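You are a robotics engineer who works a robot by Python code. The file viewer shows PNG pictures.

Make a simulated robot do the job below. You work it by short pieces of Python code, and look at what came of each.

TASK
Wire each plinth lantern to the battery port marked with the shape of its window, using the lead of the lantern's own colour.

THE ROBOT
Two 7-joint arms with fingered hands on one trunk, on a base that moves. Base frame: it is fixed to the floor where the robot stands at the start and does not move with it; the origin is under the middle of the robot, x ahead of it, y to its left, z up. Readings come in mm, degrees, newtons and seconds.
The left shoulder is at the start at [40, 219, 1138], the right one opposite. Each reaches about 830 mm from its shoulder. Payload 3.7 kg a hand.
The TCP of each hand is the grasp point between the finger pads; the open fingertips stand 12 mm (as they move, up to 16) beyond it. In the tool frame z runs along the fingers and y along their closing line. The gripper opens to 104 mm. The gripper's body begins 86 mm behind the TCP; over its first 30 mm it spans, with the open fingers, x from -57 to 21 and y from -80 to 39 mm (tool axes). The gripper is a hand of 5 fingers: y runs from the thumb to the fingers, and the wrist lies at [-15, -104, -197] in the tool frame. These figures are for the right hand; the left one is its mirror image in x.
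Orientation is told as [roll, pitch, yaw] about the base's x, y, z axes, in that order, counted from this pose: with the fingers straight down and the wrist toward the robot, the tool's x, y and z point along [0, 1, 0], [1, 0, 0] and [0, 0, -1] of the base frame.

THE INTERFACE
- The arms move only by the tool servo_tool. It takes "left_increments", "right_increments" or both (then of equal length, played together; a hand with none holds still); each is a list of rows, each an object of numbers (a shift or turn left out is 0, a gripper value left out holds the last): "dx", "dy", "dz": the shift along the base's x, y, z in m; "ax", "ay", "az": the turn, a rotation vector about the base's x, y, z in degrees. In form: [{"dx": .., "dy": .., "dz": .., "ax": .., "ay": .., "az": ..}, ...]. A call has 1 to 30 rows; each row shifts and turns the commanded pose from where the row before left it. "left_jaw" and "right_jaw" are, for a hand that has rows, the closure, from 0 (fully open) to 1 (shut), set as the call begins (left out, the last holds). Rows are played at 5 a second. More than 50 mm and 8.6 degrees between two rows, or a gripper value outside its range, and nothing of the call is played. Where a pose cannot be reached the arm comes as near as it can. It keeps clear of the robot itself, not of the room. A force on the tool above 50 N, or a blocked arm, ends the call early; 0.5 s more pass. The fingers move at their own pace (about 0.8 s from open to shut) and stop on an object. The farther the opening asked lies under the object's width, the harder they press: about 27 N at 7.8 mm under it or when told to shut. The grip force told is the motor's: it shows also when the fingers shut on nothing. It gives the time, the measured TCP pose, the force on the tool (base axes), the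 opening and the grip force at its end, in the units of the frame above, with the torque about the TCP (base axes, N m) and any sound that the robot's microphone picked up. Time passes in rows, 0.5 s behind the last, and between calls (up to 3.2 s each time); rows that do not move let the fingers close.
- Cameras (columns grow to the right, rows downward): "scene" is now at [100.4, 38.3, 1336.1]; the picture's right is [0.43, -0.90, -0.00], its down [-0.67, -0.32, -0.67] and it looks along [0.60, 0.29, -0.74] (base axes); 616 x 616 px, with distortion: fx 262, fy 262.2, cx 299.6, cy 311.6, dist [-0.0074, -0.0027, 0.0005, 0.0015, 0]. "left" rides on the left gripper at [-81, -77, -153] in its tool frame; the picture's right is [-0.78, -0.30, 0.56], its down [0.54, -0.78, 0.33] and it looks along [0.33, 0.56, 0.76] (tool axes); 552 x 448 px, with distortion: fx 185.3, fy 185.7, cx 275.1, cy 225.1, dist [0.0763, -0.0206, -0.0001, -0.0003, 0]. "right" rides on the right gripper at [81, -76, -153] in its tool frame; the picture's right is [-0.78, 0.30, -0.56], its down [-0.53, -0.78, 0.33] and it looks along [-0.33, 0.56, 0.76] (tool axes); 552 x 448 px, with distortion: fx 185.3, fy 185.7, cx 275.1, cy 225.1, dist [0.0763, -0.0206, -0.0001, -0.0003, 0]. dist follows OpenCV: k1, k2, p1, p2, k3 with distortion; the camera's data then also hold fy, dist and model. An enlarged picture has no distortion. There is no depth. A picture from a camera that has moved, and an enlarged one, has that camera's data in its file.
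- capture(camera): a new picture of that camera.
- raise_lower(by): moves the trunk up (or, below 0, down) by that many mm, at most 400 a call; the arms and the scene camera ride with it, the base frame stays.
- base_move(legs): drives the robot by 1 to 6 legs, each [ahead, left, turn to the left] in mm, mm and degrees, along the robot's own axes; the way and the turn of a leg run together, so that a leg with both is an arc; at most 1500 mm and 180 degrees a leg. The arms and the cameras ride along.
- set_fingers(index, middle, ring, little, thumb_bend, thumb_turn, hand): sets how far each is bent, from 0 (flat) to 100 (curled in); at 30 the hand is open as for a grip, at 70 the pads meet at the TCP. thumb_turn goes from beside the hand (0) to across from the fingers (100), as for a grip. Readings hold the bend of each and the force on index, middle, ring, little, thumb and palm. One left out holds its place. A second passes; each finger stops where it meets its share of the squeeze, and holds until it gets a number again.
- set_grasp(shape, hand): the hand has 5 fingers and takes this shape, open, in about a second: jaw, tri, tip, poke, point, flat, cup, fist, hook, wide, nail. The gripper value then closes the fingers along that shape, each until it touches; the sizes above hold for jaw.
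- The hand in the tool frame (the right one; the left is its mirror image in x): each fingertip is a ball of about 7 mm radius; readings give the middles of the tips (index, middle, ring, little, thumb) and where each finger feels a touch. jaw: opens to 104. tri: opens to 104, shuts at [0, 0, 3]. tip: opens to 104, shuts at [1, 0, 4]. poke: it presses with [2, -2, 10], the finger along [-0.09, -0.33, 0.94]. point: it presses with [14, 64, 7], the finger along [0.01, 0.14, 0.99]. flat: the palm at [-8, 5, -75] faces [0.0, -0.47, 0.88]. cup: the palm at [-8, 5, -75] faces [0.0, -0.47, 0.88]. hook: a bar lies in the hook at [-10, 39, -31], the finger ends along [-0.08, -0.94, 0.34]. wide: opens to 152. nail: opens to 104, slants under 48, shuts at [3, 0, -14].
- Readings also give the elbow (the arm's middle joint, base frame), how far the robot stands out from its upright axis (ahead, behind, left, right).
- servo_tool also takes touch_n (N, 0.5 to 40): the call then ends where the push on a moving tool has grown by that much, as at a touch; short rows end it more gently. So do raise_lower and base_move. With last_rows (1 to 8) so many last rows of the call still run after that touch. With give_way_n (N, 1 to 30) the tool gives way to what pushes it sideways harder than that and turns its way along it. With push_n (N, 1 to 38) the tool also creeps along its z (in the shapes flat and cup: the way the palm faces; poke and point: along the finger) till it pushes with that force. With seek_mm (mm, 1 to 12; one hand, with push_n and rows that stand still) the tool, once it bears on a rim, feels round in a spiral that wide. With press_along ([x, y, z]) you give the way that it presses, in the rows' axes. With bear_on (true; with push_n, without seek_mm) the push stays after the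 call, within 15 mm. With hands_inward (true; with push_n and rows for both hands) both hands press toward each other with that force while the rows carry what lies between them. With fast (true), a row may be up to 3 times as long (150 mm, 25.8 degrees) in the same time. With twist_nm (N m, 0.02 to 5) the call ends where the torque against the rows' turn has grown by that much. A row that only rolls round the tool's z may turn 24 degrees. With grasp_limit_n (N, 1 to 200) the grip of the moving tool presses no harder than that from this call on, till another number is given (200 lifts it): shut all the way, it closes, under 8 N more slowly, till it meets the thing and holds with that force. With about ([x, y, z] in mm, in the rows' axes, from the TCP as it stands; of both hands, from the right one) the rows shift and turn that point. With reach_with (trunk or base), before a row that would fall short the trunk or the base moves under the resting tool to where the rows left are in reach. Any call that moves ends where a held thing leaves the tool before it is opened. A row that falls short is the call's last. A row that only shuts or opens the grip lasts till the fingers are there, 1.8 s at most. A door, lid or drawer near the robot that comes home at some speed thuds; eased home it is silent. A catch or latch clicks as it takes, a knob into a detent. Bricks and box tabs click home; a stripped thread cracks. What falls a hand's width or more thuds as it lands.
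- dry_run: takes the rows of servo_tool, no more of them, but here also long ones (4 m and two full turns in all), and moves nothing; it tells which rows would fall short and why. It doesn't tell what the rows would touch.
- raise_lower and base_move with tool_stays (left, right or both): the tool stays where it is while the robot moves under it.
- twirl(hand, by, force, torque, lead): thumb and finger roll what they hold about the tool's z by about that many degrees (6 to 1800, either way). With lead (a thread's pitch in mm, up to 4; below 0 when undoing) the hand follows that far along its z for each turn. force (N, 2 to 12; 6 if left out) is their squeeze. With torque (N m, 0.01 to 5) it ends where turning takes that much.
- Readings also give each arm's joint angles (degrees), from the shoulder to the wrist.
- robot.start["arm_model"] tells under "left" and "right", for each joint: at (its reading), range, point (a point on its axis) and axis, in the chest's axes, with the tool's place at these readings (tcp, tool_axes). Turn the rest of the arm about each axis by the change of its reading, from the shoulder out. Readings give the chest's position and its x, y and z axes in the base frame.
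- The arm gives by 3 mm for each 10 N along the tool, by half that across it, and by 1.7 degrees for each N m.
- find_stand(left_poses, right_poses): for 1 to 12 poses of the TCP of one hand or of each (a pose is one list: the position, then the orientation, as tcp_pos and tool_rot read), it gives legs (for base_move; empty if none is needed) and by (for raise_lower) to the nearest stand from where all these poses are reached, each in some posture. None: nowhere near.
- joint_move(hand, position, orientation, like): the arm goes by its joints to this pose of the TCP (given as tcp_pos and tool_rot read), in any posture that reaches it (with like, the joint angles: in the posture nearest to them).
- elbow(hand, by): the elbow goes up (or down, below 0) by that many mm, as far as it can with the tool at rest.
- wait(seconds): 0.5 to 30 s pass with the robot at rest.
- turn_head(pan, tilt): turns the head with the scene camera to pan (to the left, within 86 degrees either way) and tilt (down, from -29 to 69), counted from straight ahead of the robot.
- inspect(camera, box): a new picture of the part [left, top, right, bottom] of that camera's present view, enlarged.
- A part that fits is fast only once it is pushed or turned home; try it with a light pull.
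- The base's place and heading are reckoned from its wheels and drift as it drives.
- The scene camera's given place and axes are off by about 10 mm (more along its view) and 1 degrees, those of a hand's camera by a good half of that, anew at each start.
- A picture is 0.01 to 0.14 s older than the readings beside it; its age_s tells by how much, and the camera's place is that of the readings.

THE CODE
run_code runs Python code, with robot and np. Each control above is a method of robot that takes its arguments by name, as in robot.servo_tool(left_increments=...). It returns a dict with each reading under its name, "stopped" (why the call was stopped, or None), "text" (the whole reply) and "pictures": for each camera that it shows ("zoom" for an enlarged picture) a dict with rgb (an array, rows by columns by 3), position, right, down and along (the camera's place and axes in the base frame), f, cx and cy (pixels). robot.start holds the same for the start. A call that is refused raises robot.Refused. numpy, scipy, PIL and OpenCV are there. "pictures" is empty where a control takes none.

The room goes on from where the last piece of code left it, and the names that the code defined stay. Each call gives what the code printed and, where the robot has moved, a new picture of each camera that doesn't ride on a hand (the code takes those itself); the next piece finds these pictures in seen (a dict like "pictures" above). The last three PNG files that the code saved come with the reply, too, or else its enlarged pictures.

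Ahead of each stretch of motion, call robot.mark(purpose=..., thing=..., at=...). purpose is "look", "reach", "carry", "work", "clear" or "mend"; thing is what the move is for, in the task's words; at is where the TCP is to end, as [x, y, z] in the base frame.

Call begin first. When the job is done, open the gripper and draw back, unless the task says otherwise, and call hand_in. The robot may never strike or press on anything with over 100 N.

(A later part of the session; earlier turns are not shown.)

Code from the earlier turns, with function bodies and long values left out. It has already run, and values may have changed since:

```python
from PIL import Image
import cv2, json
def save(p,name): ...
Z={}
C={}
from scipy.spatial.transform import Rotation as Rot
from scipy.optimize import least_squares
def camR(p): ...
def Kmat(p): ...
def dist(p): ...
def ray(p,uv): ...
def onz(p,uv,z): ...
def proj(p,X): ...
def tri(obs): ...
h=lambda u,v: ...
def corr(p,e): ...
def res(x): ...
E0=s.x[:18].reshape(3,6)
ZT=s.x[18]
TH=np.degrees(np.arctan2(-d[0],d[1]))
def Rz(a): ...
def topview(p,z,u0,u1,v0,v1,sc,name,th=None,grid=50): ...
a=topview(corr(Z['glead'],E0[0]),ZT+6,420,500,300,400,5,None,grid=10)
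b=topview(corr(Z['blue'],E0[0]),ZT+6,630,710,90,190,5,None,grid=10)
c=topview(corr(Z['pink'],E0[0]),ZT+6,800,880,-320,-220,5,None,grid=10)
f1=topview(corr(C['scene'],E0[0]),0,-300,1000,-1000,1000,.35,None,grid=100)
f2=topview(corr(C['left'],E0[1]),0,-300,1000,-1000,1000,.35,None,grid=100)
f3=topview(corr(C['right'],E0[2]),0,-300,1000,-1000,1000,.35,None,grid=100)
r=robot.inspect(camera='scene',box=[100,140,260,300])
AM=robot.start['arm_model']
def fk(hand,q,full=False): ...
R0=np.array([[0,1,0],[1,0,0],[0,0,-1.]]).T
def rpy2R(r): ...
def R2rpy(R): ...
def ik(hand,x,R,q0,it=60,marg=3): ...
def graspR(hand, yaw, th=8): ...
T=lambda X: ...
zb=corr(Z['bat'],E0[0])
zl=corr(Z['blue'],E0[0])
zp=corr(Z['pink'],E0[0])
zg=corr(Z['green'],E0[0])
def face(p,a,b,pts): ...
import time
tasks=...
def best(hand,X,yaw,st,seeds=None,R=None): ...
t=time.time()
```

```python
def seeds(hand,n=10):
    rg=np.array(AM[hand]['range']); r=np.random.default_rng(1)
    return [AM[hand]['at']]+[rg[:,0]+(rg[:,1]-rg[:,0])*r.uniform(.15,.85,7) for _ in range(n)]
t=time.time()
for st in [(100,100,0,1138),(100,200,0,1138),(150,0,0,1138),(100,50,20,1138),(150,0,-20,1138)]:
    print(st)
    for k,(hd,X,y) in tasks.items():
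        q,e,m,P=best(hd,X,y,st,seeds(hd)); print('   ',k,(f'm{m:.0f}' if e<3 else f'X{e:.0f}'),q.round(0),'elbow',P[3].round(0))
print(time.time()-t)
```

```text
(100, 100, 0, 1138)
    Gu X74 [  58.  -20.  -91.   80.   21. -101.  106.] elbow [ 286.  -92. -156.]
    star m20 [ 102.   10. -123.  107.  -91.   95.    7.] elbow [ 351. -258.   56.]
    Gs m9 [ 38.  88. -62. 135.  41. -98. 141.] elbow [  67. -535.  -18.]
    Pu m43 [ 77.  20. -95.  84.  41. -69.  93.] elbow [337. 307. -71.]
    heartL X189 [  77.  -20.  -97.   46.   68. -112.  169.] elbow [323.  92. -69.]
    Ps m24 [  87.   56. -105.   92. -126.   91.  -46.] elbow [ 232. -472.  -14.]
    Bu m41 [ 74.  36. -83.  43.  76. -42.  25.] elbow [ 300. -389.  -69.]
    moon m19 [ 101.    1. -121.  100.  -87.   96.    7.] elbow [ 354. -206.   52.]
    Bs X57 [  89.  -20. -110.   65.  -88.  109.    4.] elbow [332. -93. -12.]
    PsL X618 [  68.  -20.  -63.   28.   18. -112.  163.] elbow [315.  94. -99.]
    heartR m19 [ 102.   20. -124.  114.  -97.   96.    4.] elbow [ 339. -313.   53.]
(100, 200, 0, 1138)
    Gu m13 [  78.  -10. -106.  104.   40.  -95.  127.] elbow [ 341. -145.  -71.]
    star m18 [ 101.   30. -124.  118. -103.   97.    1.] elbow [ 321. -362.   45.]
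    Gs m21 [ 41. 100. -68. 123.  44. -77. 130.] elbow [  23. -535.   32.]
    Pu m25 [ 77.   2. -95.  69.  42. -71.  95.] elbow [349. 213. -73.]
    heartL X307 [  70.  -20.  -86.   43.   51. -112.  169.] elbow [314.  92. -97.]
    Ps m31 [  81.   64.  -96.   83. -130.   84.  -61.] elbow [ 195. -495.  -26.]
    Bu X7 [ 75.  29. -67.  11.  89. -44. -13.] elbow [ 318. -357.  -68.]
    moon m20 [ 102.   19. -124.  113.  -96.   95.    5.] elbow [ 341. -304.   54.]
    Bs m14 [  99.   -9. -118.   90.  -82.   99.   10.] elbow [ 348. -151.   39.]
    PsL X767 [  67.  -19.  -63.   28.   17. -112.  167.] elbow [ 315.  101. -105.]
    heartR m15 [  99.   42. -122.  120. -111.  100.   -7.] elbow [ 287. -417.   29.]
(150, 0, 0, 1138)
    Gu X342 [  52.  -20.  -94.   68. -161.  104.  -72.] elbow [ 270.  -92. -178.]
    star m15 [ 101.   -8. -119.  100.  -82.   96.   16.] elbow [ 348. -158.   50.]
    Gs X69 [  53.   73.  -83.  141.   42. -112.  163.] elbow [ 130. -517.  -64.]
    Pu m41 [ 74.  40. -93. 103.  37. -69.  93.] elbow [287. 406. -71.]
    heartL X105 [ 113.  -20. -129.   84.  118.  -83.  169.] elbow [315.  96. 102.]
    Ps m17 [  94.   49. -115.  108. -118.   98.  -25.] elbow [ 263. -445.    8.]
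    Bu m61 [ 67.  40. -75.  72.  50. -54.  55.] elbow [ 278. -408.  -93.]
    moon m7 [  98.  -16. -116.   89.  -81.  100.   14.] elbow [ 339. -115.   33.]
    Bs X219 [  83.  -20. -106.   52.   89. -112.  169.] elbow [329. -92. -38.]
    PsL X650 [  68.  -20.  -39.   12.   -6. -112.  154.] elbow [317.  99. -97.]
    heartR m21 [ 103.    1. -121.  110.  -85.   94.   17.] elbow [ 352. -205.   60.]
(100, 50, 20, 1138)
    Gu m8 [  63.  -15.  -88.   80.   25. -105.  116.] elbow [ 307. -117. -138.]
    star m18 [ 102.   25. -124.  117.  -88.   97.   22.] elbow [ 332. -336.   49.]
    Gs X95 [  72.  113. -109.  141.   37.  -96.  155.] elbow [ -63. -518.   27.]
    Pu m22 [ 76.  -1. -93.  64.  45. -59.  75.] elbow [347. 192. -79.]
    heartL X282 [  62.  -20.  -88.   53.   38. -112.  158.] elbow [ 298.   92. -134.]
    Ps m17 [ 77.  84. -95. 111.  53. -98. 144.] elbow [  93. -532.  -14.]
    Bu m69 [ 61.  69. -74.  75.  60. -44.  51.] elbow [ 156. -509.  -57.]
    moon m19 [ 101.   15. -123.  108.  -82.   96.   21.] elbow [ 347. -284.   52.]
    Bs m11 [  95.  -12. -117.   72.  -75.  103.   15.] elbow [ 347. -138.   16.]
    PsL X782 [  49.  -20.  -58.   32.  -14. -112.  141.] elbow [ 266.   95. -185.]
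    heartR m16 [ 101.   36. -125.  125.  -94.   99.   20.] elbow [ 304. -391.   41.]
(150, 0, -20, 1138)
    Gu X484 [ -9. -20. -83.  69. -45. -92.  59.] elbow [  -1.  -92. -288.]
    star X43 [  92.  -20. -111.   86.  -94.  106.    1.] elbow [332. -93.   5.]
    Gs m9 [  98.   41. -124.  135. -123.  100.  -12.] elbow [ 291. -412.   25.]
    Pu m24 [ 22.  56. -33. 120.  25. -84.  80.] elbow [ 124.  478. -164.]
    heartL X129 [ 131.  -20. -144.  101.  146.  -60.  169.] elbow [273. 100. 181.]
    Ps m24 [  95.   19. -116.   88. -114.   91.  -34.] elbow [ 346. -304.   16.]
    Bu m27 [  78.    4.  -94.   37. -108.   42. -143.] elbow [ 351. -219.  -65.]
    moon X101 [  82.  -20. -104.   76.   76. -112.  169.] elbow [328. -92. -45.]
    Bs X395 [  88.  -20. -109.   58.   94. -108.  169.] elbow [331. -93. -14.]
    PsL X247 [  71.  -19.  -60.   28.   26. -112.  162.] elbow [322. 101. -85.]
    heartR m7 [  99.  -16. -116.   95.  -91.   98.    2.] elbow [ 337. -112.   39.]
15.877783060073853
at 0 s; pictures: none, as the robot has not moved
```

```python
tasks['Gu']=('right',[421,347,818],84); tasks['GsPre']=('right',[385,-337,844],3); tasks['Gb']=('right',[474,346,818],85)
sd=[[78,-10,-106,104,-140,95,-53],[101,30,-124,118,-103,97,1],[41,100,-68,123,-136,77,-50]]
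for st in [(100,200,0,1138),(80,220,0,1138),(100,240,0,1138),(70,250,0,1138),(70,200,0,1138),(80,220,5,1138),(80,220,0,1190)]:
    s=''
    for k in ['Gu','Gb','star','GsPre','Gs','moon','Bs']:
        hd,X,y=tasks[k]; q,e,m,P=best(hd,X,y,st,sd); s+=f' {k}:'+(f'm{m:.0f}' if e<3 else f'X{e:.0f}')
    print(st,s)
print(robot.start['robot x, y, heading'])
```

```text
(100, 200, 0, 1138)  Gu:m8 Gb:m13 star:m18 GsPre:m17 Gs:m21 moon:m20 Bs:m14
(80, 220, 0, 1138)  Gu:m13 Gb:m17 star:m18 GsPre:m23 Gs:m27 moon:m19 Bs:m17
(100, 240, 0, 1138)  Gu:m14 Gb:m19 star:m16 GsPre:m24 Gs:m27 moon:m19 Bs:m19
(70, 250, 0, 1138)  Gu:m18 Gb:m23 star:m17 GsPre:m30 Gs:m31 moon:m18 Bs:m18
(70, 200, 0, 1138)  Gu:m11 Gb:m15 star:m18 GsPre:m22 Gs:m26 moon:m20 Bs:m14
(80, 220, 5, 1138)  Gu:m16 Gb:m21 star:m16 GsPre:m21 Gs:m25 moon:m18 Bs:m18
(80, 220, 0, 1190)  Gu:m13 Gb:m17 star:m19 GsPre:m22 Gs:m23 moon:m20 Bs:m17
[2.8, 0.4, 0.2]
at 0 s; pictures: none, as the robot has not moved
```

```python
B=lambda X: Rz(TH)@np.array(X,float)
def show(r,hand=None):
    print('t',r['time'],'stopped',r['stopped'],'base',r.get('robot x, y, heading'))
    for hd in ([hand] if hand else ['left','right']):
        print(hd,'T',T(r[hd+'_tcp_pos']),'rot',r[hd+'_tool_rot'],'F',T(r[hd+'_wrist_force']),'open',r[hd+'_opening'],'grip',r[hd+'_grasp_force'],'q',r[hd+'_joint angles'])
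def leg(r,u,v,hd=0):
    x,y,a=r['robot x, y, heading']; d=Rz(-a)@(B([u,v,0])-[x,y,0]); ps=TH+hd-a
    k=np.sinc(np.radians(ps)/2/np.pi); w=Rz(-ps/2)@d/k; return [float(w[0]),float(w[1]),float(ps)]
L=leg(robot.start,75,235); print(L)
robot.mark(purpose='reach',thing='green lead, flat plug',at=B([425,352,818]).tolist())
r=robot.base_move(legs=[L]); show(r)
r=robot.turn_head(pan=-18,tilt=52); print(r['text'])
```

```text
[33.647324729422834, 245.11135079989924, 18.462704019982258]
t 2.4 stopped None base [-7.0, 257.9, 18.9]
left T [ 374.65  552.36 1134.6 ] rot [0.0, 0.0, 18.9] F [-0.13  0.25  0.2 ] open 103.7 grip 0.0 q [20.0, 100.3, 27.7, 135.8, 104.3, -90.1, 49.8]
right T [ 461.11  -98.54 1103.9 ] rot [-0.1, 0.1, 18.7] F [ 0.51 -0.07 -0.2 ] open 103.5 grip 0.1 q [82.9, 82.7, -45.7, 123.5, -94.0, 93.1, -141.3]
time: 3.9
left_tcp_pos: [176.2, 644.5, 1134.4]
left_tool_rot: [0.1, 0.0, 18.9]
left_wrist_force: [0.4, -0.2, -0.1]
left_moment: [-0.02, -0.02, 0.01]
left_opening: 103.7
left_grasp_force: 0.0
left_shape: jaw
left_bend: [30.0, 30.0, 30.0, 30.0, 30.0, 97.0]
left_finger forces: [0.0, 0.0, 0.0, 0.0, 0.1, 0.1]
left_fingertips: [[-6.0, 58.5, 3.5], [11.1, 58.9, 4.1], [27.3, 59.3, -0.2], [42.9, 57.0, -19.3], [-0.2, -58.9, 2.4]]
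left_joint angles: [19.9, 100.3, 27.8, 135.8, 104.3, -90.1, 49.8]
left_elbow: [-143.9, 772.9, 1204.6]
right_tcp_pos: [468.6, 53.0, 1103.7]
right_tool_rot: [0.0, 0.1, 18.7]
right_wrist_force: [-1.0, -0.4, 0.6]
right_moment: [0.01, -0.01, -0.03]
right_opening: 103.5
right_grasp_force: 0.1
right_shape: jaw
right_bend: [30.0, 30.0, 30.0, 30.0, 30.0, 97.0]
right_finger forces: [0.0, 0.0, 0.1, 0.0, 0.0, 0.1]
right_fingertips: [[5.6, 58.4, 3.3], [-10.9, 59.5, 4.3], [-28.1, 58.9, -0.2], [-42.5, 57.4, -18.6], [-0.1, -59.1, 2.9]]
right_joint angles: [82.9, 82.7, -45.7, 123.4, -94.0, 93.1, -141.3]
right_elbow: [256.6, -213.6, 1145.3]
trunk travel left (down, up): [-375.0, 96.0]
robot x, y, heading: [-6.9, 257.9, 18.9]
stands out: [460.0, 360.0, 602.0, 602.0]
chest position: [-7.2, 259.7, 1136.9]
chest axes: [[0.9466, 0.3224, 0.0], [-0.3224, 0.9466, 0.0001], [0.0001, -0.0001, 1.0]]
head pan, tilt: [-17.9, 52.0]
at 4 s; pictures: scene
```

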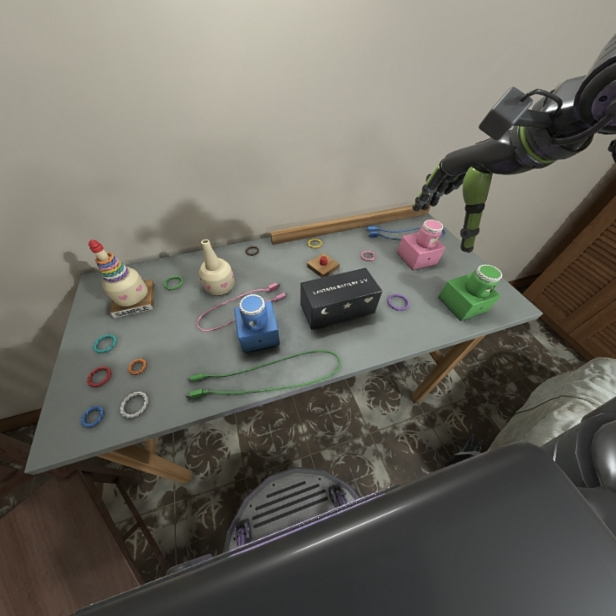

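```python
RT=Rz(-TH)
CAMS=['scene','left','right']; EC={c:E0[i].copy() for i,c in enumerate(CAMS)}
ST=[np.zeros(3)]; CUR=0     # stance corrections (du,dv,dyaw) about table point (500,0)
PIV=np.array([500.,0,0])
def toW(X,s=None):
    d=ST[CUR if s is None else s]; return (np.array(X,float)-PIV)@Rz(d[2]).T+PIV+[d[0],d[1],0]
def fromW(X,s=None):
    d=ST[CUR if s is None else s]; return (np.array(X,float)-PIV-[d[0],d[1],0])@Rz(d[2])+PIV
def tab(p,cam):
    q=dict(p); q['cam']=cam; q['st']=CUR
    for k in ['position','right','down','along']: q[k]=RT@np.array(p[k],float)
    return q
def W(p):
    q=corr(p,EC[p['cam']]); d=ST[p['st']]; q['position']=toW(q['position'],p['st'])
    for k in ['right','down','along']: q[k]=Rz(d[2])@q[k]
    return q
def cap(c): return tab(robot.capture(camera=c)['pictures'][c],c)
def zoom(full,X,half=45):
    H,Wd=full['rgb'].shape[:2]; u,v=proj(W(full),X)[0]
    u=np.clip(u,half,Wd-half-1); v=np.clip(v,half,H-half-1)
    return tab(robot.inspect(camera=full['cam'],box=[int(u-half),int(v-half),int(u+half),int(v+half)])['pictures']['zoom'],full['cam'])
def rect(p,X,e1,e2,h1,h2,sc):
    a=np.arange(-round(h1*sc),round(h1*sc)+1)/sc; b=np.arange(-round(h2*sc),round(h2*sc)+1)/sc; A,Bb=np.meshgrid(a,b)
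    P=np.array(X)+A.ravel()[:,None]*e1+Bb.ravel()[:,None]*e2
    uv=proj(W(p),P).astype(np.float32).reshape(*A.shape,2)
    return cv2.remap(np.ascontiguousarray(p['rgb']),uv[...,0],uv[...,1],cv2.INTER_LINEAR)
eV=np.array([0,-1.,0]); eU=np.array([-1.,0,0]); eZ=np.array([0,0,-1.])
FE={}
for k,(u,v,rr) in dict(purple=(530,-175,34),pinkring=(728,-185,28),yellow=(842,-49,30),brown=(865,153,28),greenring=(795,397,33),teal=(632,555,33),red=(545,556,32),orange=(545,477,26),bluering=(455,557,28),white=(456,478,34)).items():
    FE[k]=dict(X=np.array([u,v,ZT+3.]),e1=eV,e2=eU,h=(rr,rr),ring=True)
for k,(u,v) in dict(capB=(538,197),capP=(666,-326),capG=(469,-335)).items(): FE[k]=dict(X=np.array([u,v,ZT+120.]),e1=eV,e2=eU,h=(33,33))
FE['text1']=dict(X=np.array([561,30,ZT+83.]),e1=eV,e2=eU,h=(30,12)); FE['text2']=dict(X=np.array([561,-58,ZT+83.]),e1=eV,e2=eU,h=(30,12))
for k,v in dict(moon=39.8,star=-14.4,heart=-68.6).items():
    FE['s_'+k]=dict(X=np.array([518.6,v,ZT+61.]),e1=eV,e2=eZ,h=(16,15))
    FE['p_'+k]=dict(X=np.array([518.6,v,ZT+32.]),e1=eV,e2=eZ,h=(11,7))
for k,(u,v) in dict(B=(504.9,201.3),P=(629.6,-326.3),G=(430.7,-336.7)).items(): FE['h_'+k]=dict(X=np.array([u,v,ZT+32.]),e1=eV,e2=eZ,h=(7,7))
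S1=cap('scene'); ZS={}; tiles=[]
for k,f in FE.items():
    ZS[k]=zoom(S1,f['X'],50)
    im=rect(ZS[k],f['X'],f['e1'],f['e2'],50,50,2).copy(); cv2.drawMarker(im,(100,100),(255,0,0),0,10); cv2.putText(im,k,(2,12),0,.5,(255,255,0),1); tiles.append(im)
while len(tiles)%6: tiles.append(tiles[0]*0)
Image.fromarray(np.vstack([np.hstack(tiles[i:i+6]) for i in range(0,len(tiles),6)])).save('tiles.png')
R1=cap('right'); L1=cap('left')
Image.fromarray(np.hstack([L1['rgb'],R1['rgb']])).save('hands.png')
z=zoom(S1,[455,352,ZT+5],50); save(z,'gp.png'); ZG1=z
```

```text
at 4 s; pictures: tiles.png, hands.png, gp.png
```

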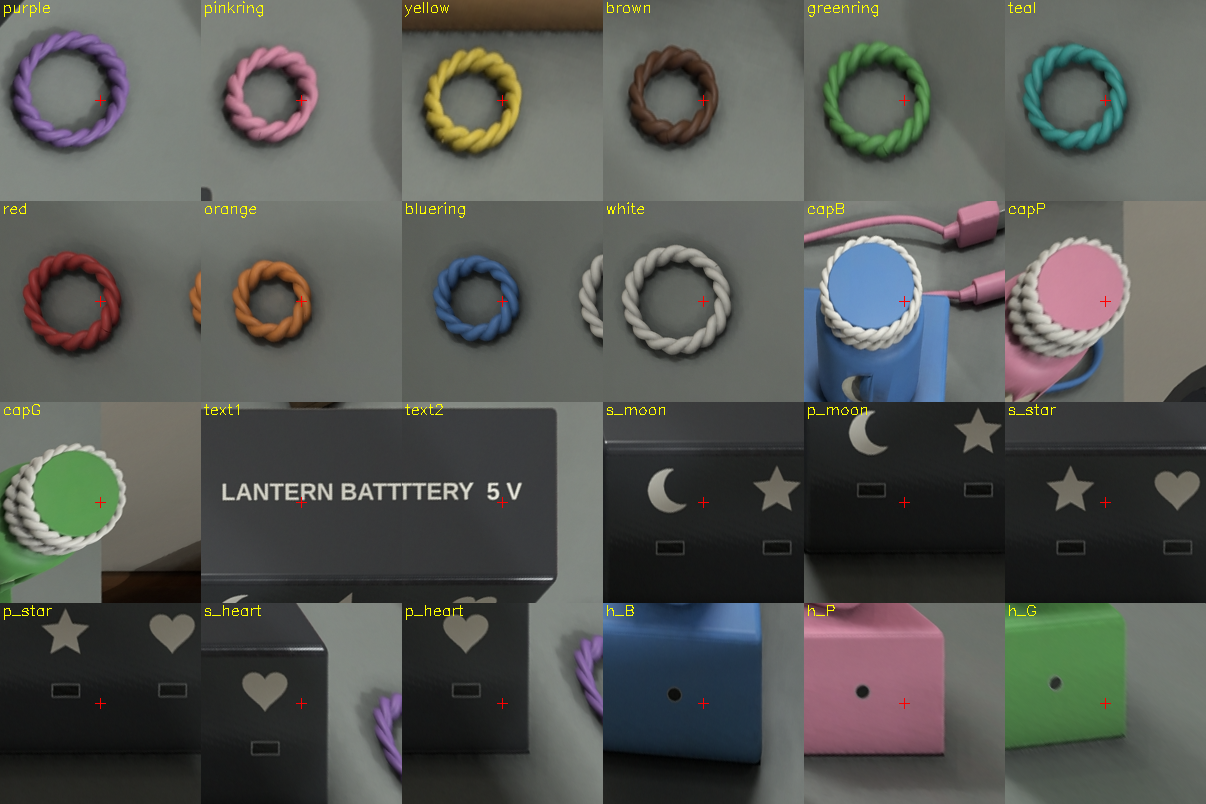

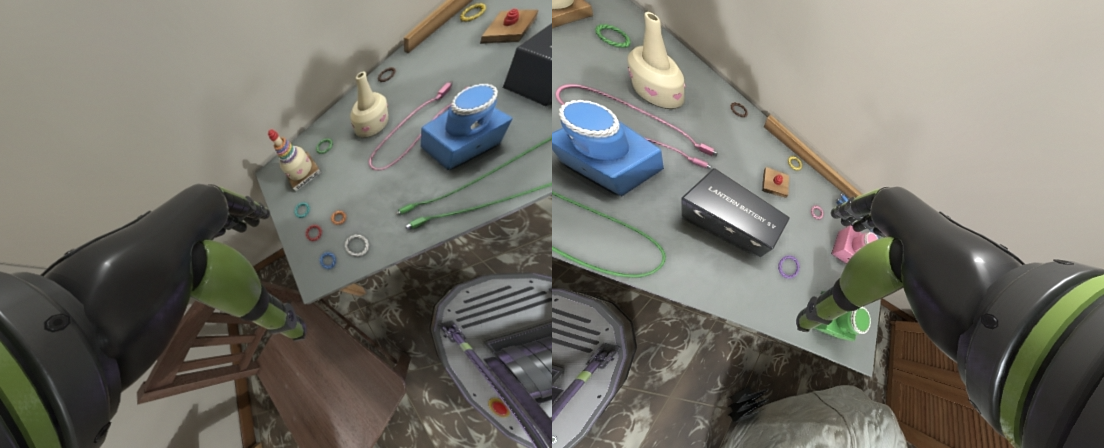

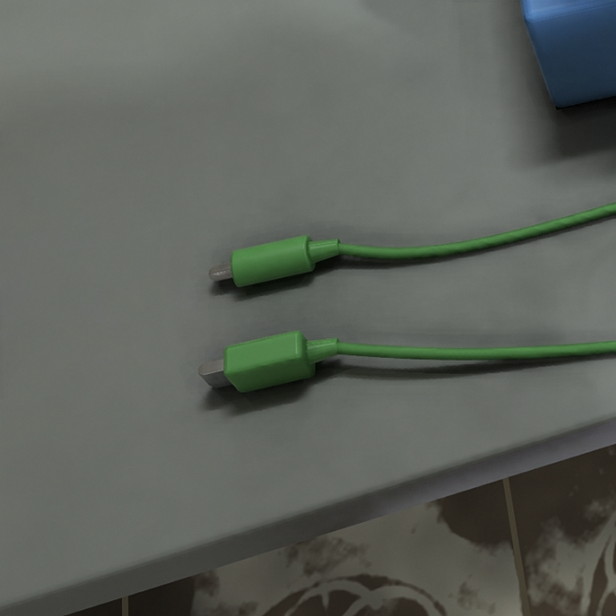

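```python
from scipy import ndimage as ndi
for k in ['text1','text2','capB','capP','capG']: FE.pop(k)
for k,f in FE.items(): f['X']=f['X']+np.array([3.5,15,0])
def detect(p,k,sr=10):
    f=FE[k]; h1,h2=f['h']; sc=4; a1=h1+sr; a2=h2+sr
    if k[:2]=='p_': a2=min(a2,14)
    im=rect(p,f['X'],f['e1'],f['e2'],a1,a2,sc); lab=cv2.cvtColor(im,cv2.COLOR_RGB2LAB).astype(float); c0=np.array([im.shape[1]//2,im.shape[0]//2])
    ok=True
    if f.get('ring'):
        bg=np.median(lab.reshape(-1,3),0)
        w=(lab[...,0]-bg[0]).clip(0) if k=='white' else np.hypot(lab[...,1]-bg[1],lab[...,2]-bg[2])
        w=ndi.gaussian_filter(w,2); m=w>0.42*np.percentile(w,95); m=ndi.binary_closing(m,iterations=4)
        lb,n=ndi.label(m)
        if n==0: return None,im
        m=lb==np.argmax(np.bincount(lb.ravel())[1:])+1; y,x=np.nonzero(m)
        s=np.linalg.lstsq(np.c_[2*x,2*y,np.ones(len(x))],x*x+y*y,rcond=None)[0]; c=s[:2]
        rr=np.hypot(x-c[0],y-c[1])/sc; hist=np.histogram(np.arctan2(y-c[1],x-c[0]),18,(-np.pi,np.pi))[0]
        ok=rr.std()<3.2 and hist.min()>0.3*np.median(hist) and abs(rr.mean()-(h1-10))<4
    elif k[:2]=='p_':
        t=np.zeros((int(10*sc)+1,int(18*sc)+1),np.float32); yy,xx=np.mgrid[:t.shape[0],:t.shape[1]]; xx=np.abs(xx-t.shape[1]//2)/sc; yy=np.abs(yy-t.shape[0]//2)/sc
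        t[(xx<7.2)&(yy<3.4)]=1; t[(xx<6.4)&(yy<2.6)]=-.4; t=ndi.gaussian_filter(t,1.2)
        m=cv2.matchTemplate(lab[...,0].astype(np.float32),t,cv2.TM_CCOEFF_NORMED); _,mx,_,loc=cv2.minMaxLoc(m)
        c=np.array(loc)+[t.shape[1]//2,t.shape[0]//2]; ok=mx>.45
    else:
        L=ndi.gaussian_filter(lab[...,0],1); bg=np.median(L)
        if k[0]=='s': m=L>(bg+np.percentile(L,96))/2
        else: m=L<(bg+L.min())/2
        lb,n=ndi.label(m); best_=None
        for i in range(1,n+1):
            y,x=np.nonzero(lb==i); ar=len(x)/sc**2
            if x.min()==0 or y.min()==0 or x.max()==m.shape[1]-1 or y.max()==m.shape[0]-1: continue
            if (k[0]=='s' and 100<ar<420) or (k[0]=='h' and 18<ar<55):
                cc=np.array([x.mean(),y.mean()])
                if best_ is None or np.linalg.norm(cc-c0)<np.linalg.norm(best_-c0): best_=cc
        if best_ is None: return None,im
        c=best_
    d=(c-c0)/sc; im=im.copy(); cv2.drawMarker(im,tuple(int(round(v)) for v in c),(255,0,0) if ok else (0,0,255),0,14)
    return (f['X']+d[0]*f['e1']+d[1]*f['e2'] if ok else None),im
OBS=[]; VIEW=0
def meta(p): return {k:v for k,v in p.items() if k!='rgb'}
def sheet(tiles,name,n=9,s=150):
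    out=[]
    for k,im in tiles:
        f=s/max(im.shape[:2]); im=cv2.resize(im,None,fx=f,fy=f,interpolation=cv2.INTER_AREA); t=np.zeros((s,s,3),np.uint8); t[:im.shape[0],:im.shape[1]]=im[:s,:s]; cv2.putText(t,k,(2,s-4),0,.42,(255,255,0),1); out.append(t)
    if not out: return
    while len(out)%n: out.append(out[0]*0)
    Image.fromarray(np.vstack([np.hstack(out[i:i+n]) for i in range(0,len(out),n)])).save(name)
def observe(full,keys=None,sr=10,zs=None):
    global VIEW
    VIEW+=1; tiles=[]; w=W(full); H,Wd=full['rgb'].shape[:2]
    for k in keys or FE:
        f=FE[k]; dv=f['X']-w['position']; dep=dv@w['along']
        if dep<0.45*np.linalg.norm(dv): continue
        u,v=proj(w,f['X'])[0]
        if not(8<u<Wd-8 and 8<v<H-8): continue
        if not f.get('ring') and dv[0]/np.linalg.norm(dv)<0.22: continue
        z=zs[k] if zs else zoom(full,f['X'],int(np.clip((max(f['h'])+sr)*1.5*full['f']/dep,44,150)))
        X,im=detect(z,k,sr); tiles.append((f"{VIEW}{full['cam'][0]} {k}"+('' if X is not None else ' X'),im))
        if X is not None:
            uv=proj(W(z),X)[0]; OBS.append(dict(cam=full['cam'],st=full['st'],view=VIEW,k=k,n=np.array([(uv[0]-z['cx'])/z['f'],(uv[1]-z['cy'])/z['f']]),pos=np.array(z['position']),R=camR(z)))
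    return tiles
tl=observe(S1,zs=ZS)+observe(L1,sr=12)+observe(R1,sr=12); sheet(tl,'tiles.png'); print(len(OBS))
```

```text
41
at 4 s; pictures: tiles.png
```

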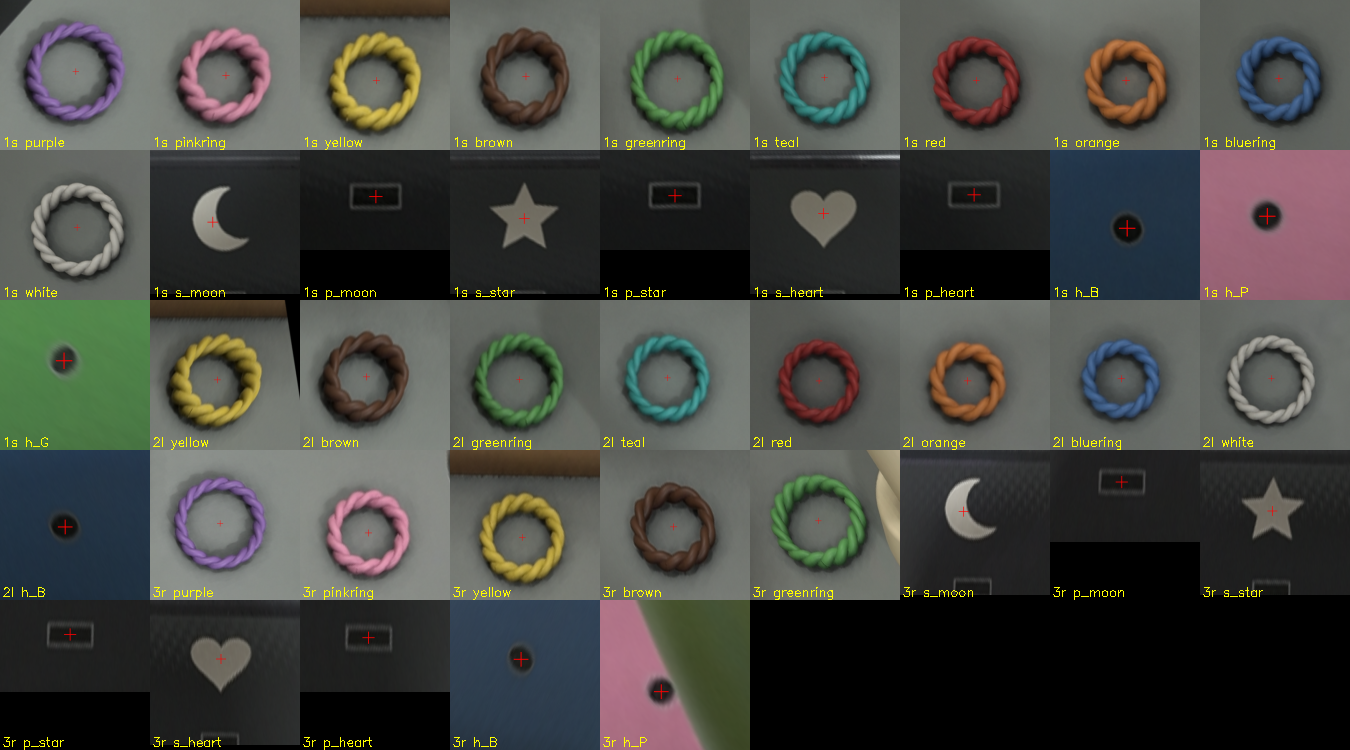

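```python
ST.append(np.array([3.5,15,0.]))   # index 1: the start stand
def old(p,c):
    q=tab(p,c); q['st']=1; return q
def addobs(z,keys,sig=1,sr=12,newview=True):
    global VIEW
    if newview: VIEW+=1
    tiles=[]
    for k in keys:
        X,im=detect(z,k,sr); tiles.append((f"{VIEW}{z['cam'][0]} {k}"+('' if X is not None else ' X'),im))
        if X is not None:
            n=(X-W(z)['position'])@camR(W(z)); OBS.append(dict(cam=z['cam'],st=z['st'],view=VIEW,k=k,n=n[:2]/n[2],pos=np.array(z['position']),R=camR(z),sig=sig))
    return tiles
tl=addobs(old(Z['bat'],'scene'),['yellow','s_moon','s_star','s_heart','p_moon','p_star','p_heart'])
tl+=addobs(old(Z['blue'],'scene'),['h_B','greenring'],newview=False)+addobs(old(Z['pink'],'scene'),['h_P'],newview=False)+addobs(old(Z['green'],'scene'),['h_G'],newview=False)
tl+=addobs(old(C['scene'],'scene'),['purple','pinkring','red','orange','bluering','white'],2,newview=False)
tl+=addobs(old(C['left'],'left'),['purple','pinkring','yellow','red','bluering','white'],2)+addobs(old(C['right'],'right'),['purple','pinkring'],2)
sheet(tl,'tiles.png')
EXTRA={'zt':None}; HP=32.; VW={}
def ba(verbose=True,fix=0):
    global ZT,HP
    ks=[k for k in FE if any(o['k']==k for o in OBS)]; vs=sorted({o['view'] for o in OBS}); ns=len(ST)
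    ci=np.array([CAMS.index(o['cam']) for o in OBS]); si=np.array([o['st'] for o in OBS]); vi=np.array([vs.index(o['view']) for o in OBS]); ki=np.array([ks.index(o['k']) for o in OBS])
    N=np.array([o['n'] for o in OBS]); P=np.array([o['pos'] for o in OBS]); RR=np.array([o['R'] for o in OBS]); sg=np.array([o.get('sig',1) for o in OBS])
    Xi=np.array([FE[k]['X'] for k in ks]); dep=np.linalg.norm(Xi[ki]-P,axis=1); sig=sg*np.hypot(0.0006,np.array([.35 if FE[o['k']].get('ring') else .15 for o in OBS])/dep)
    ring=np.array([bool(FE[k].get('ring')) for k in ks]); port=np.array([k[:2] in('p_','h_') for k in ks])
    def un(x):
        a=20; b=a+3*ns; c=b+6*len(vs); return x[:18].reshape(3,6),x[18],x[19],x[a:b].reshape(-1,3),x[b:c].reshape(-1,6),x[c:].reshape(-1,3)
    def f(x,raw=False):
        E,zt,hp,S,V,X=un(x); e=E[ci]+V[vi]; s=S[si]
        Xw=X[ki]-PIV-np.c_[s[:,:2],np.zeros(len(s))]; a=np.radians(s[:,2]); c_,s_=np.cos(a),np.sin(a)
        Xr=np.c_[c_*Xw[:,0]+s_*Xw[:,1],-s_*Xw[:,0]+c_*Xw[:,1],Xw[:,2]]+PIV
        Xc=np.einsum('nij,ni->nj',RR,Xr-P)-e[:,:3]; Xc=Rot.from_rotvec(-np.radians(e[:,3:])).apply(Xc)
        d=(Xc[:,:2]/Xc[:,2:]-N)/np.sqrt(1+(N**2).sum(1))[:,None]
        if raw: return np.linalg.norm(d,axis=1)*dep
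        r=d/sig[:,None]; m=np.linalg.norm(r,axis=1,keepdims=True); r=r/(1+(m/2.5)**2)**.25
        out=[r.ravel(),E[0]/[6,6,10,.6,.6,.6],(E[1:]/[3.5,3.5,6,.35,.35,.35]).ravel(),(V/[.3,.3,.3,.06,.06,.06]).ravel(),S[fix]/1e-3,(S/[60,60,4]).ravel(),(X[ring,2]-zt-3.2)/.35,(X[port,2]-zt-hp)/.15,[(hp-32.1)/.4],((X-Xi)/30).ravel()]
        I={k:X[i] for i,k in enumerate(ks)}
        for n_ in ['moon','star','heart']: out.append([(I['p_'+n_][0]-I['s_'+n_][0])/.3])
        out.append((I['p_moon']+I['p_heart']-2*I['p_star'])/.15); out.append([(I['p_star'][1]-I['s_star'][1])/.15,(I['p_heart'][1]-I['s_heart'][1])/.15])
        if EXTRA['zt']: out.append([(zt-EXTRA['zt'][0])/EXTRA['zt'][1]])
        return np.concatenate(out)
    x0=np.r_[np.array([EC[c] for c in CAMS]).ravel(),ZT,HP,np.array(ST).ravel(),np.array([VW.get(v,np.zeros(6)) for v in vs]).ravel(),Xi.ravel()]
    s=least_squares(f,x0,method='lm',x_scale='jac',max_nfev=len(x0)*25); E,ZT,HP,S,V,X=un(s.x)
    for i,c in enumerate(CAMS): EC[c]=E[i].copy()
    for i in range(ns): ST[i]=S[i].copy()
    for i,v in enumerate(vs): VW[v]=V[i].copy()
    for i,k in enumerate(ks): FE[k]['X']=X[i].copy()
    sd_=np.sqrt(np.diag(np.linalg.inv(s.jac.T@s.jac))); e=f(s.x,True)
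    print('cost',round(s.cost,1),'n',len(OBS),'rms mm',np.sqrt((e**2).mean()).round(2),'ZT',round(ZT,2),'+-',sd_[18].round(2),'HP',round(HP,2),'ST',np.array(ST).round(2).tolist())
    if verbose:
        print(E,'\n',sd_[:18].reshape(3,6)); print({k:FE[k]['X'].round(1).tolist() for k in ks if k[:2] in('p_','h_')})
        print('worst',[(OBS[i]['view'],OBS[i]['k'],e[i].round(1)) for i in np.argsort(-e)[:6]]); print('last view',V[-1])
t=time.time(); ba(); print(time.time()-t)
```

```text
cost 11.5 n 56 rms mm 0.28 ZT 804.54 +- 4.21 HP 32.17 ST [[-0.0, 0.0, 0.0], [3.28, 13.26, 0.29]]
[[ 1.05 -7.53 -8.18  0.73 -0.49  0.02]
 [ 1.18  0.41  3.06  0.13  0.18 -0.22]
 [-1.25  3.03 -5.09  0.08  0.84 -0.39]] 
 [[1.83 2.09 2.58 0.13 0.16 0.16]
 [2.28 1.94 2.86 0.15 0.18 0.17]
 [2.56 2.04 2.94 0.17 0.15 0.17]]
{'p_moon': [524.5, 52.8, 836.7], 'p_star': [524.6, -1.9, 836.7], 'p_heart': [524.8, -56.7, 836.7], 'h_B': [509.0, 215.9, 836.7], 'h_P': [637.5, -315.9, 836.7], 'h_G': [436.9, -327.8, 836.7]}
worst [(4, 'white', np.float64(1.7)), (5, 'purple', np.float64(0.7)), (4, 'greenring', np.float64(0.4)), (5, 'white', np.float64(0.3)), (6, 'purple', np.float64(0.3)), (1, 'purple', np.float64(0.3))]
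last view [ 0.02 -0.01  0.02  0.    0.01  0.01]
0.4923689365386963
at 4 s; pictures: tiles.png
```

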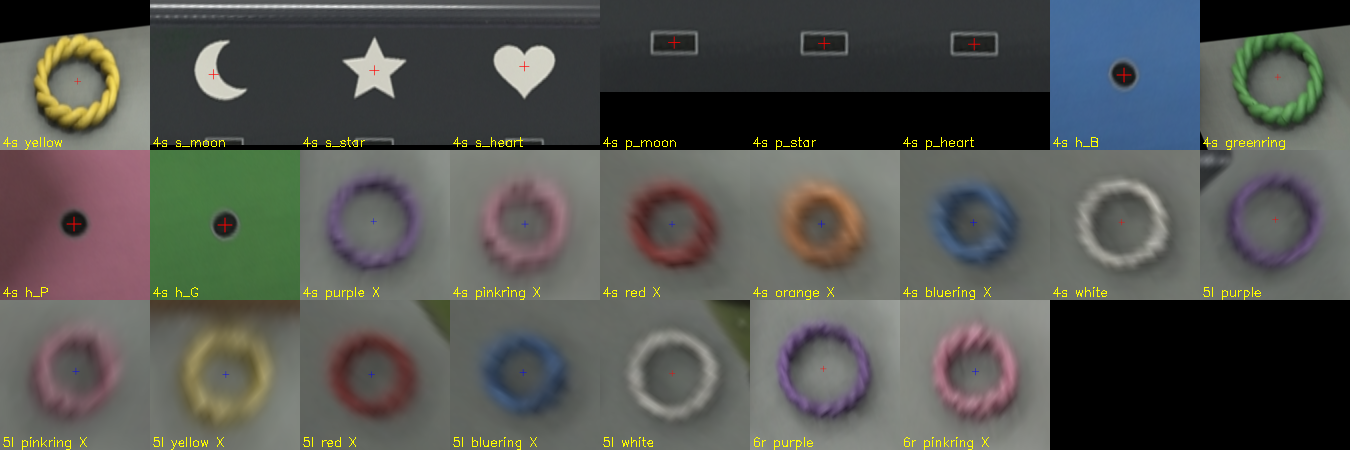

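```python
def grid(p,c,z,half=40,sc=7,step=10):
    im=rect(p,[c[0],c[1],z],eV,eU,half,half,sc).copy(); ov=im.copy(); n=im.shape[0]
    for u in range(int(np.ceil((c[0]-half)/step))*step,int(c[0]+half)+1,step):
        y=int(round((c[0]+half-u)*sc)); cv2.line(ov,(0,y),(n,y),(255,255,0),1); cv2.putText(im,str(u),(2,y-2),0,.4,(255,255,0),1)
    for v in range(int(np.ceil((c[1]-half)/step))*step,int(c[1]+half)+1,step):
        x=int(round((c[1]+half-v)*sc)); cv2.line(ov,(x,0),(x,n),(255,255,0),1); cv2.putText(im,str(v),(x+2,12),0,.4,(255,255,0),1)
    return cv2.addWeighted(im,.82,ov,.18,0)
ZL1=zoom(L1,[460,368,ZT+5],45)
Image.fromarray(np.hstack([grid(ZG1,(460,368),ZT+17),grid(ZL1,(460,368),ZT+17)])).save('gp.png')
robot.mark(purpose='reach',thing='green lead, flat plug',at=B([437,365,818]).tolist())
r=robot.set_grasp(shape='tri',hand='right'); print(r['right_fingertips'],r['right_bend'],r['right_opening']); LAST=r
```

```text
[[7.7, 58.3, 2.7], [-8.2, 59.3, 3.5], [-24.8, -7.7, -49.8], [-36.3, -9.1, -54.6], [-0.1, -59.1, 2.9]] [31.0, 30.0, 92.0, 92.0, 30.0, 97.0] 101.9
at 5 s; pictures: scene, gp.png
```

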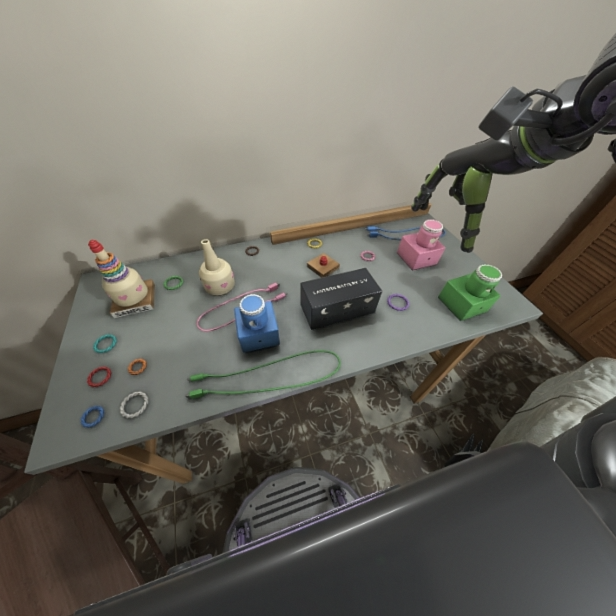

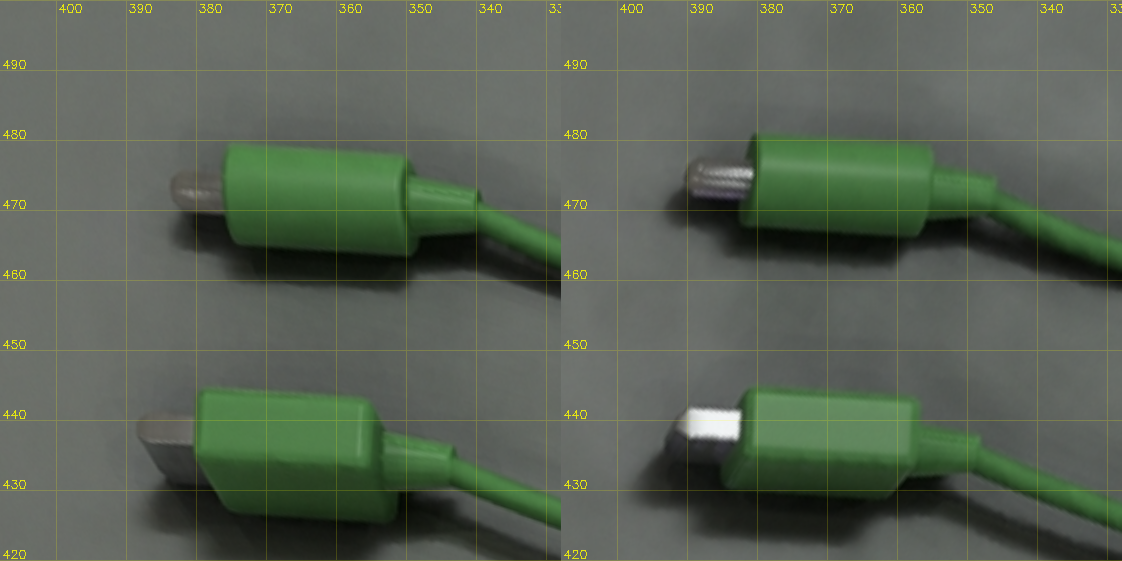

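```python
from scipy.spatial.transform import Slerp
def pose(hand,r=None):
    r=r or LAST; return toW(T(r[hand+'_tcp_pos'])), Rz(ST[CUR][2])@RT@rpy2R(r[hand+'_tool_rot'])
def rows(hand,wps,start=None,step=40,dstep=7,ease=True,smooth=0):
    X,R=start or pose(hand); Xs=[X];Rs=[R]
    for x,Rr in wps: Xs.append(np.array(x,float)); Rs.append(Rs[-1] if Rr is None else Rr)
    Xs=np.array(Xs); ro=Rot.from_matrix(np.array(Rs))
    c=[max(np.linalg.norm(Xs[i+1]-Xs[i])/step,np.degrees((ro[i+1]*ro[i].inv()).magnitude())/dstep,1e-3) for i in range(len(wps))]
    s=np.r_[0,np.cumsum(c)]; n=max(1,int(np.ceil(s[-1])))
    if ease and n>=3: w=np.r_[.5,np.ones(n-1),.5]
    else: w=np.ones(n)
    tt=np.minimum(np.r_[0,np.cumsum(w)]/w.sum()*s[-1],s[-1])
    P=np.stack([np.interp(tt,s,Xs[:,k]) for k in range(3)],1); Q=Slerp(s,ro)(tt)
    for _ in range(smooth): P[1:-1]=(P[:-2]+2*P[1:-1]+P[2:])/4
    M=RT.T@Rz(-ST[CUR][2]); out=[]
    for i in range(len(tt)-1):
        d=M@(P[i+1]-P[i])/1000; a=M@np.degrees((Q[i+1]*Q[i].inv()).as_rotvec())
        out.append(dict(zip(['dx','dy','dz','ax','ay','az'],[float(v) for v in np.r_[d,a]])))
    return out
def rep(hand,r=None):
    r=r or LAST; X,R=pose(hand,r); nose=R[:,0]*(1 if hand=='right' else -1)
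    print(f"t {r['time']} stop {r['stopped']} | {hand} X {X} yaw {np.degrees(np.arctan2(nose[1],nose[0])):.1f} lean {np.degrees(np.arcsin(nose[2])):.1f} roll {np.degrees(np.arcsin(R[2,1])):.1f} F {T(r[hand+'_wrist_force'])} open {r[hand+'_opening']} grip {r[hand+'_grasp_force']}")
    print('   q',r[hand+'_joint angles'],'elbow',T(r[hand+'_elbow']).round(0),'ff',r[hand+'_finger forces'])
    ex=[l for l in r['text'].split('\n') if not l.startswith(('left_','right_','time','trunk','robot x','stands','chest','head'))]
    ex+=[l for l in r['text'].split('\n') if 'touch' in l or 'mean' in l]
    if ex: print('   ',list(dict.fromkeys(ex)))
def servo(hand,rw,jaw=None,**kw):
    global LAST
    a={hand+'_increments':rw}
    if jaw is not None: a[hand+'_jaw']=jaw
    LAST=robot.servo_tool(**a,**kw); rep(hand); return LAST
def dry(hand,rw): print(robot.dry_run(**{hand+'_increments':rw})['text'])
def tips(hand,r=None):
    r=r or LAST; X,R=pose(hand,r); return np.array(r[hand+'_fingertips'])@R.T+X
def mark(p,thing,X): robot.mark(purpose=p,thing=thing,at=[float(v) for v in B(fromW(X))])
Rg=graspR('right',87)
dry('right',rows('right',[([425,170,985],Rg),([432,345,900],None),([437,365,ZT+20],None),([415,365,ZT+12],None)]))
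rw=rows('right',[([425,170,985],Rg)]); print(len(rw))
r=servo('right',rw,jaw=0.68); print(r['right_fingertips'])
F=cap('right'); sheet(observe(F),'tiles.png'); ba(); save(F,'f.png')
```

```text
every row is in reach
right fingertips at the last pose, as now bent (base frame): [[331.0, 503.0, 816.0], [336.0, 487.0, 812.0], [278.0, 446.0, 863.0], [279.0, 434.0, 867.0], [221.0, 463.0, 815.0]]
9
t 7.2 stop None | right X [426.51 169.95 986.3 ] yaw 86.9 lean 7.9 roll 0.2 F [0.38 0.19 0.  ] open 32.2 grip 0.0
   q [87.8, 38.4, -75.6, 143.5, -118.9, 102.4, -75.7] elbow [ 380. -150. 1130.] ff [0.1, 0.0, 0.0, 0.0, 0.0, 0.0]
    ["right joints allow a turn about the tool's z of: [280.0, 0.0]"]
[[7.3, 23.9, 4.1], [-9.1, 24.2, 4.7], [-24.9, -6.5, -54.2], [-36.9, -8.1, -61.6], [0.4, -23.5, 3.2]]
cost 12.5 n 62 rms mm 0.27 ZT 803.72 +- 3.48 HP 32.24 ST [[-0.0, -0.0, 0.0], [3.36, 13.31, 0.29]]
[[ 0.05 -6.97 -7.15  0.74 -0.45 -0.01]
 [ 1.71  0.66  4.19  0.12  0.16 -0.24]
 [-2.29  2.22 -4.9   0.06  0.88 -0.46]] 
 [[1.59 2.04 2.43 0.12 0.12 0.1 ]
 [1.91 1.76 2.71 0.12 0.17 0.13]
 [1.8  1.68 2.75 0.12 0.1  0.1 ]]
{'p_moon': [524.7, 53.5, 835.9], 'p_star': [524.9, -1.3, 835.9], 'p_heart': [525.1, -56.1, 835.9], 'h_B': [509.2, 216.3, 836.0], 'h_P': [638.1, -315.5, 836.0], 'h_G': [437.4, -327.2, 836.0]}
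worst [(4, 'white', np.float64(1.6)), (5, 'purple', np.float64(0.7)), (6, 'purple', np.float64(0.4)), (4, 'greenring', np.float64(0.4)), (5, 'white', np.float64(0.3)), (1, 'purple', np.float64(0.3))]
last view [ 0.   -0.06 -0.08  0.01 -0.   -0.01]
at 7 s; pictures: scene, tiles.png, f.png
```

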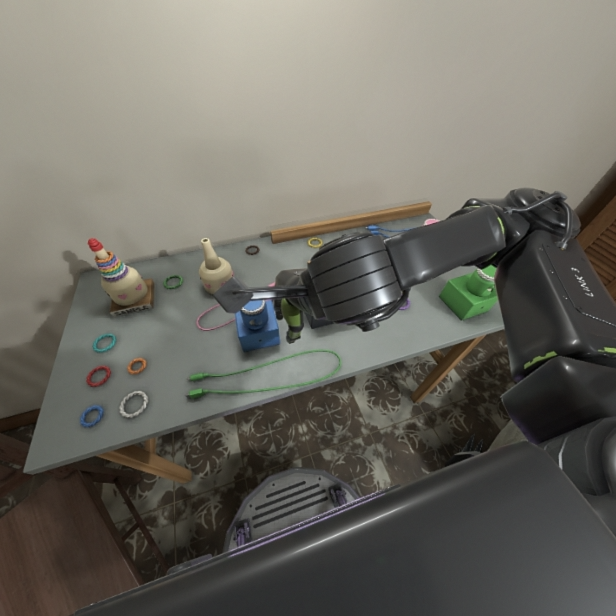

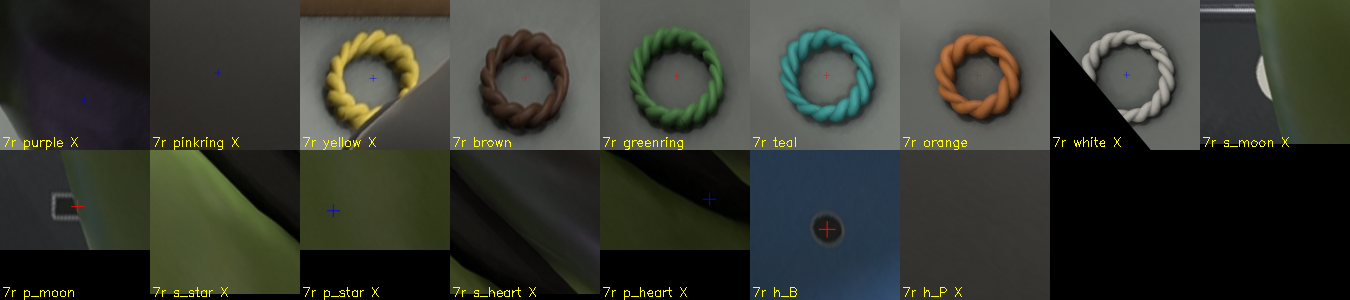

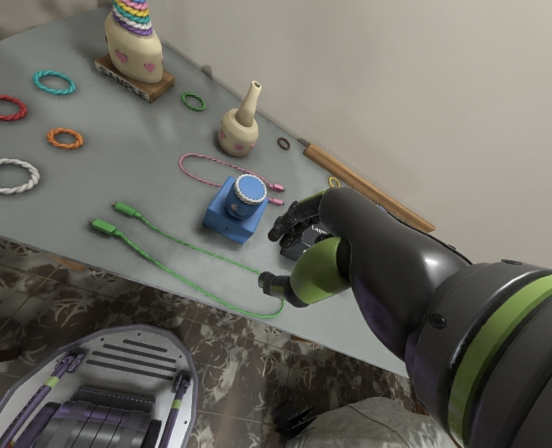

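```python
OBS[:]=[o for o in OBS if not(o['view']==7 and o['k']=='p_moon')]
r=servo('right',rows('right',[([428,330,925],Rg),([431,366,ZT+60],None)],smooth=1))
F=cap('right'); sheet(observe(F),'tiles.png'); ba()
def circles(z,P,rad=7,col=(255,0,0),im=None):
    im=np.ascontiguousarray(z['rgb']).copy() if im is None else im; w=W(z)
    for X in np.atleast_2d(P):
        d=X-w['position']; d/=np.linalg.norm(d); a=np.cross(d,[0,0,1.]); a/=np.linalg.norm(a); b=np.cross(d,a); t=np.linspace(0,2*np.pi,40)
        uv=proj(w,X+rad*(np.outer(np.cos(t),a)+np.outer(np.sin(t),b))); cv2.polylines(im,[(uv*16).astype(np.int32)],True,col,1,cv2.LINE_AA,4)
    return im
def views(hand,X=None,cams=('right','left','scene'),halfs=None,name='v.png',draw=None):
    tp=tips(hand)[[0,1,4]]; X=tp.mean(0) if X is None else X; ims=[]; out={}
    for c in cams:
        f=cap(c); z=zoom(f,X,(halfs or {}).get(c,65 if c==hand else 48)); out[c]=z; im=circles(z,tp)
        if draw: draw(z,im)
        ims.append(cv2.resize(im,(600,600)) if im.shape[0]!=600 else im)
    Image.fromarray(np.hstack(ims)).save(name); return out
V=views('right',[437,368,ZT+30])
```

```text
t 9.8 stop None | right X [431.91 366.88 862.6 ] yaw 87.4 lean 8.2 roll 0.1 F [-0.44  0.57 -0.5 ] open 32.2 grip 0.1
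   q [83.5, -1.0, -100.4, 113.1, -136.2, 95.0, -58.5] elbow [ 435.   54. 1098.] ff [0.1, 0.0, 0.0, 0.0, 0.1, 0.0]
    ["right joints allow a turn about the tool's z of: [290.0, -150.0]"]
cost 14.1 n 67 rms mm 0.27 ZT 800.72 +- 3.14 HP 32.32 ST [[-0.0, 0.0, 0.0], [3.17, 12.22, 0.29]]
[[ 0.52 -6.57 -6.42  0.74 -0.51 -0.02]
 [ 1.28  0.99  5.29  0.09  0.15 -0.25]
 [-2.02  2.77 -2.87  0.11  0.85 -0.44]] 
 [[1.57 2.01 2.41 0.11 0.11 0.08]
 [1.86 1.73 2.62 0.11 0.16 0.11]
 [1.76 1.6  2.57 0.12 0.09 0.08]]
{'p_moon': [526.3, 52.7, 833.0], 'p_star': [526.5, -2.2, 833.0], 'p_heart': [526.7, -57.2, 833.0], 'h_B': [510.7, 216.2, 833.1], 'h_P': [640.2, -317.4, 833.0], 'h_G': [438.8, -329.3, 833.0]}
worst [(4, 'white', np.float64(1.6)), (5, 'purple', np.float64(0.8)), (4, 'greenring', np.float64(0.4)), (6, 'purple', np.float64(0.4)), (5, 'white', np.float64(0.4)), (2, 'white', np.float64(0.3))]
last view [ 0.14 -0.02 -0.    0.    0.03  0.02]
at 10 s; pictures: scene, tiles.png, v.png
```

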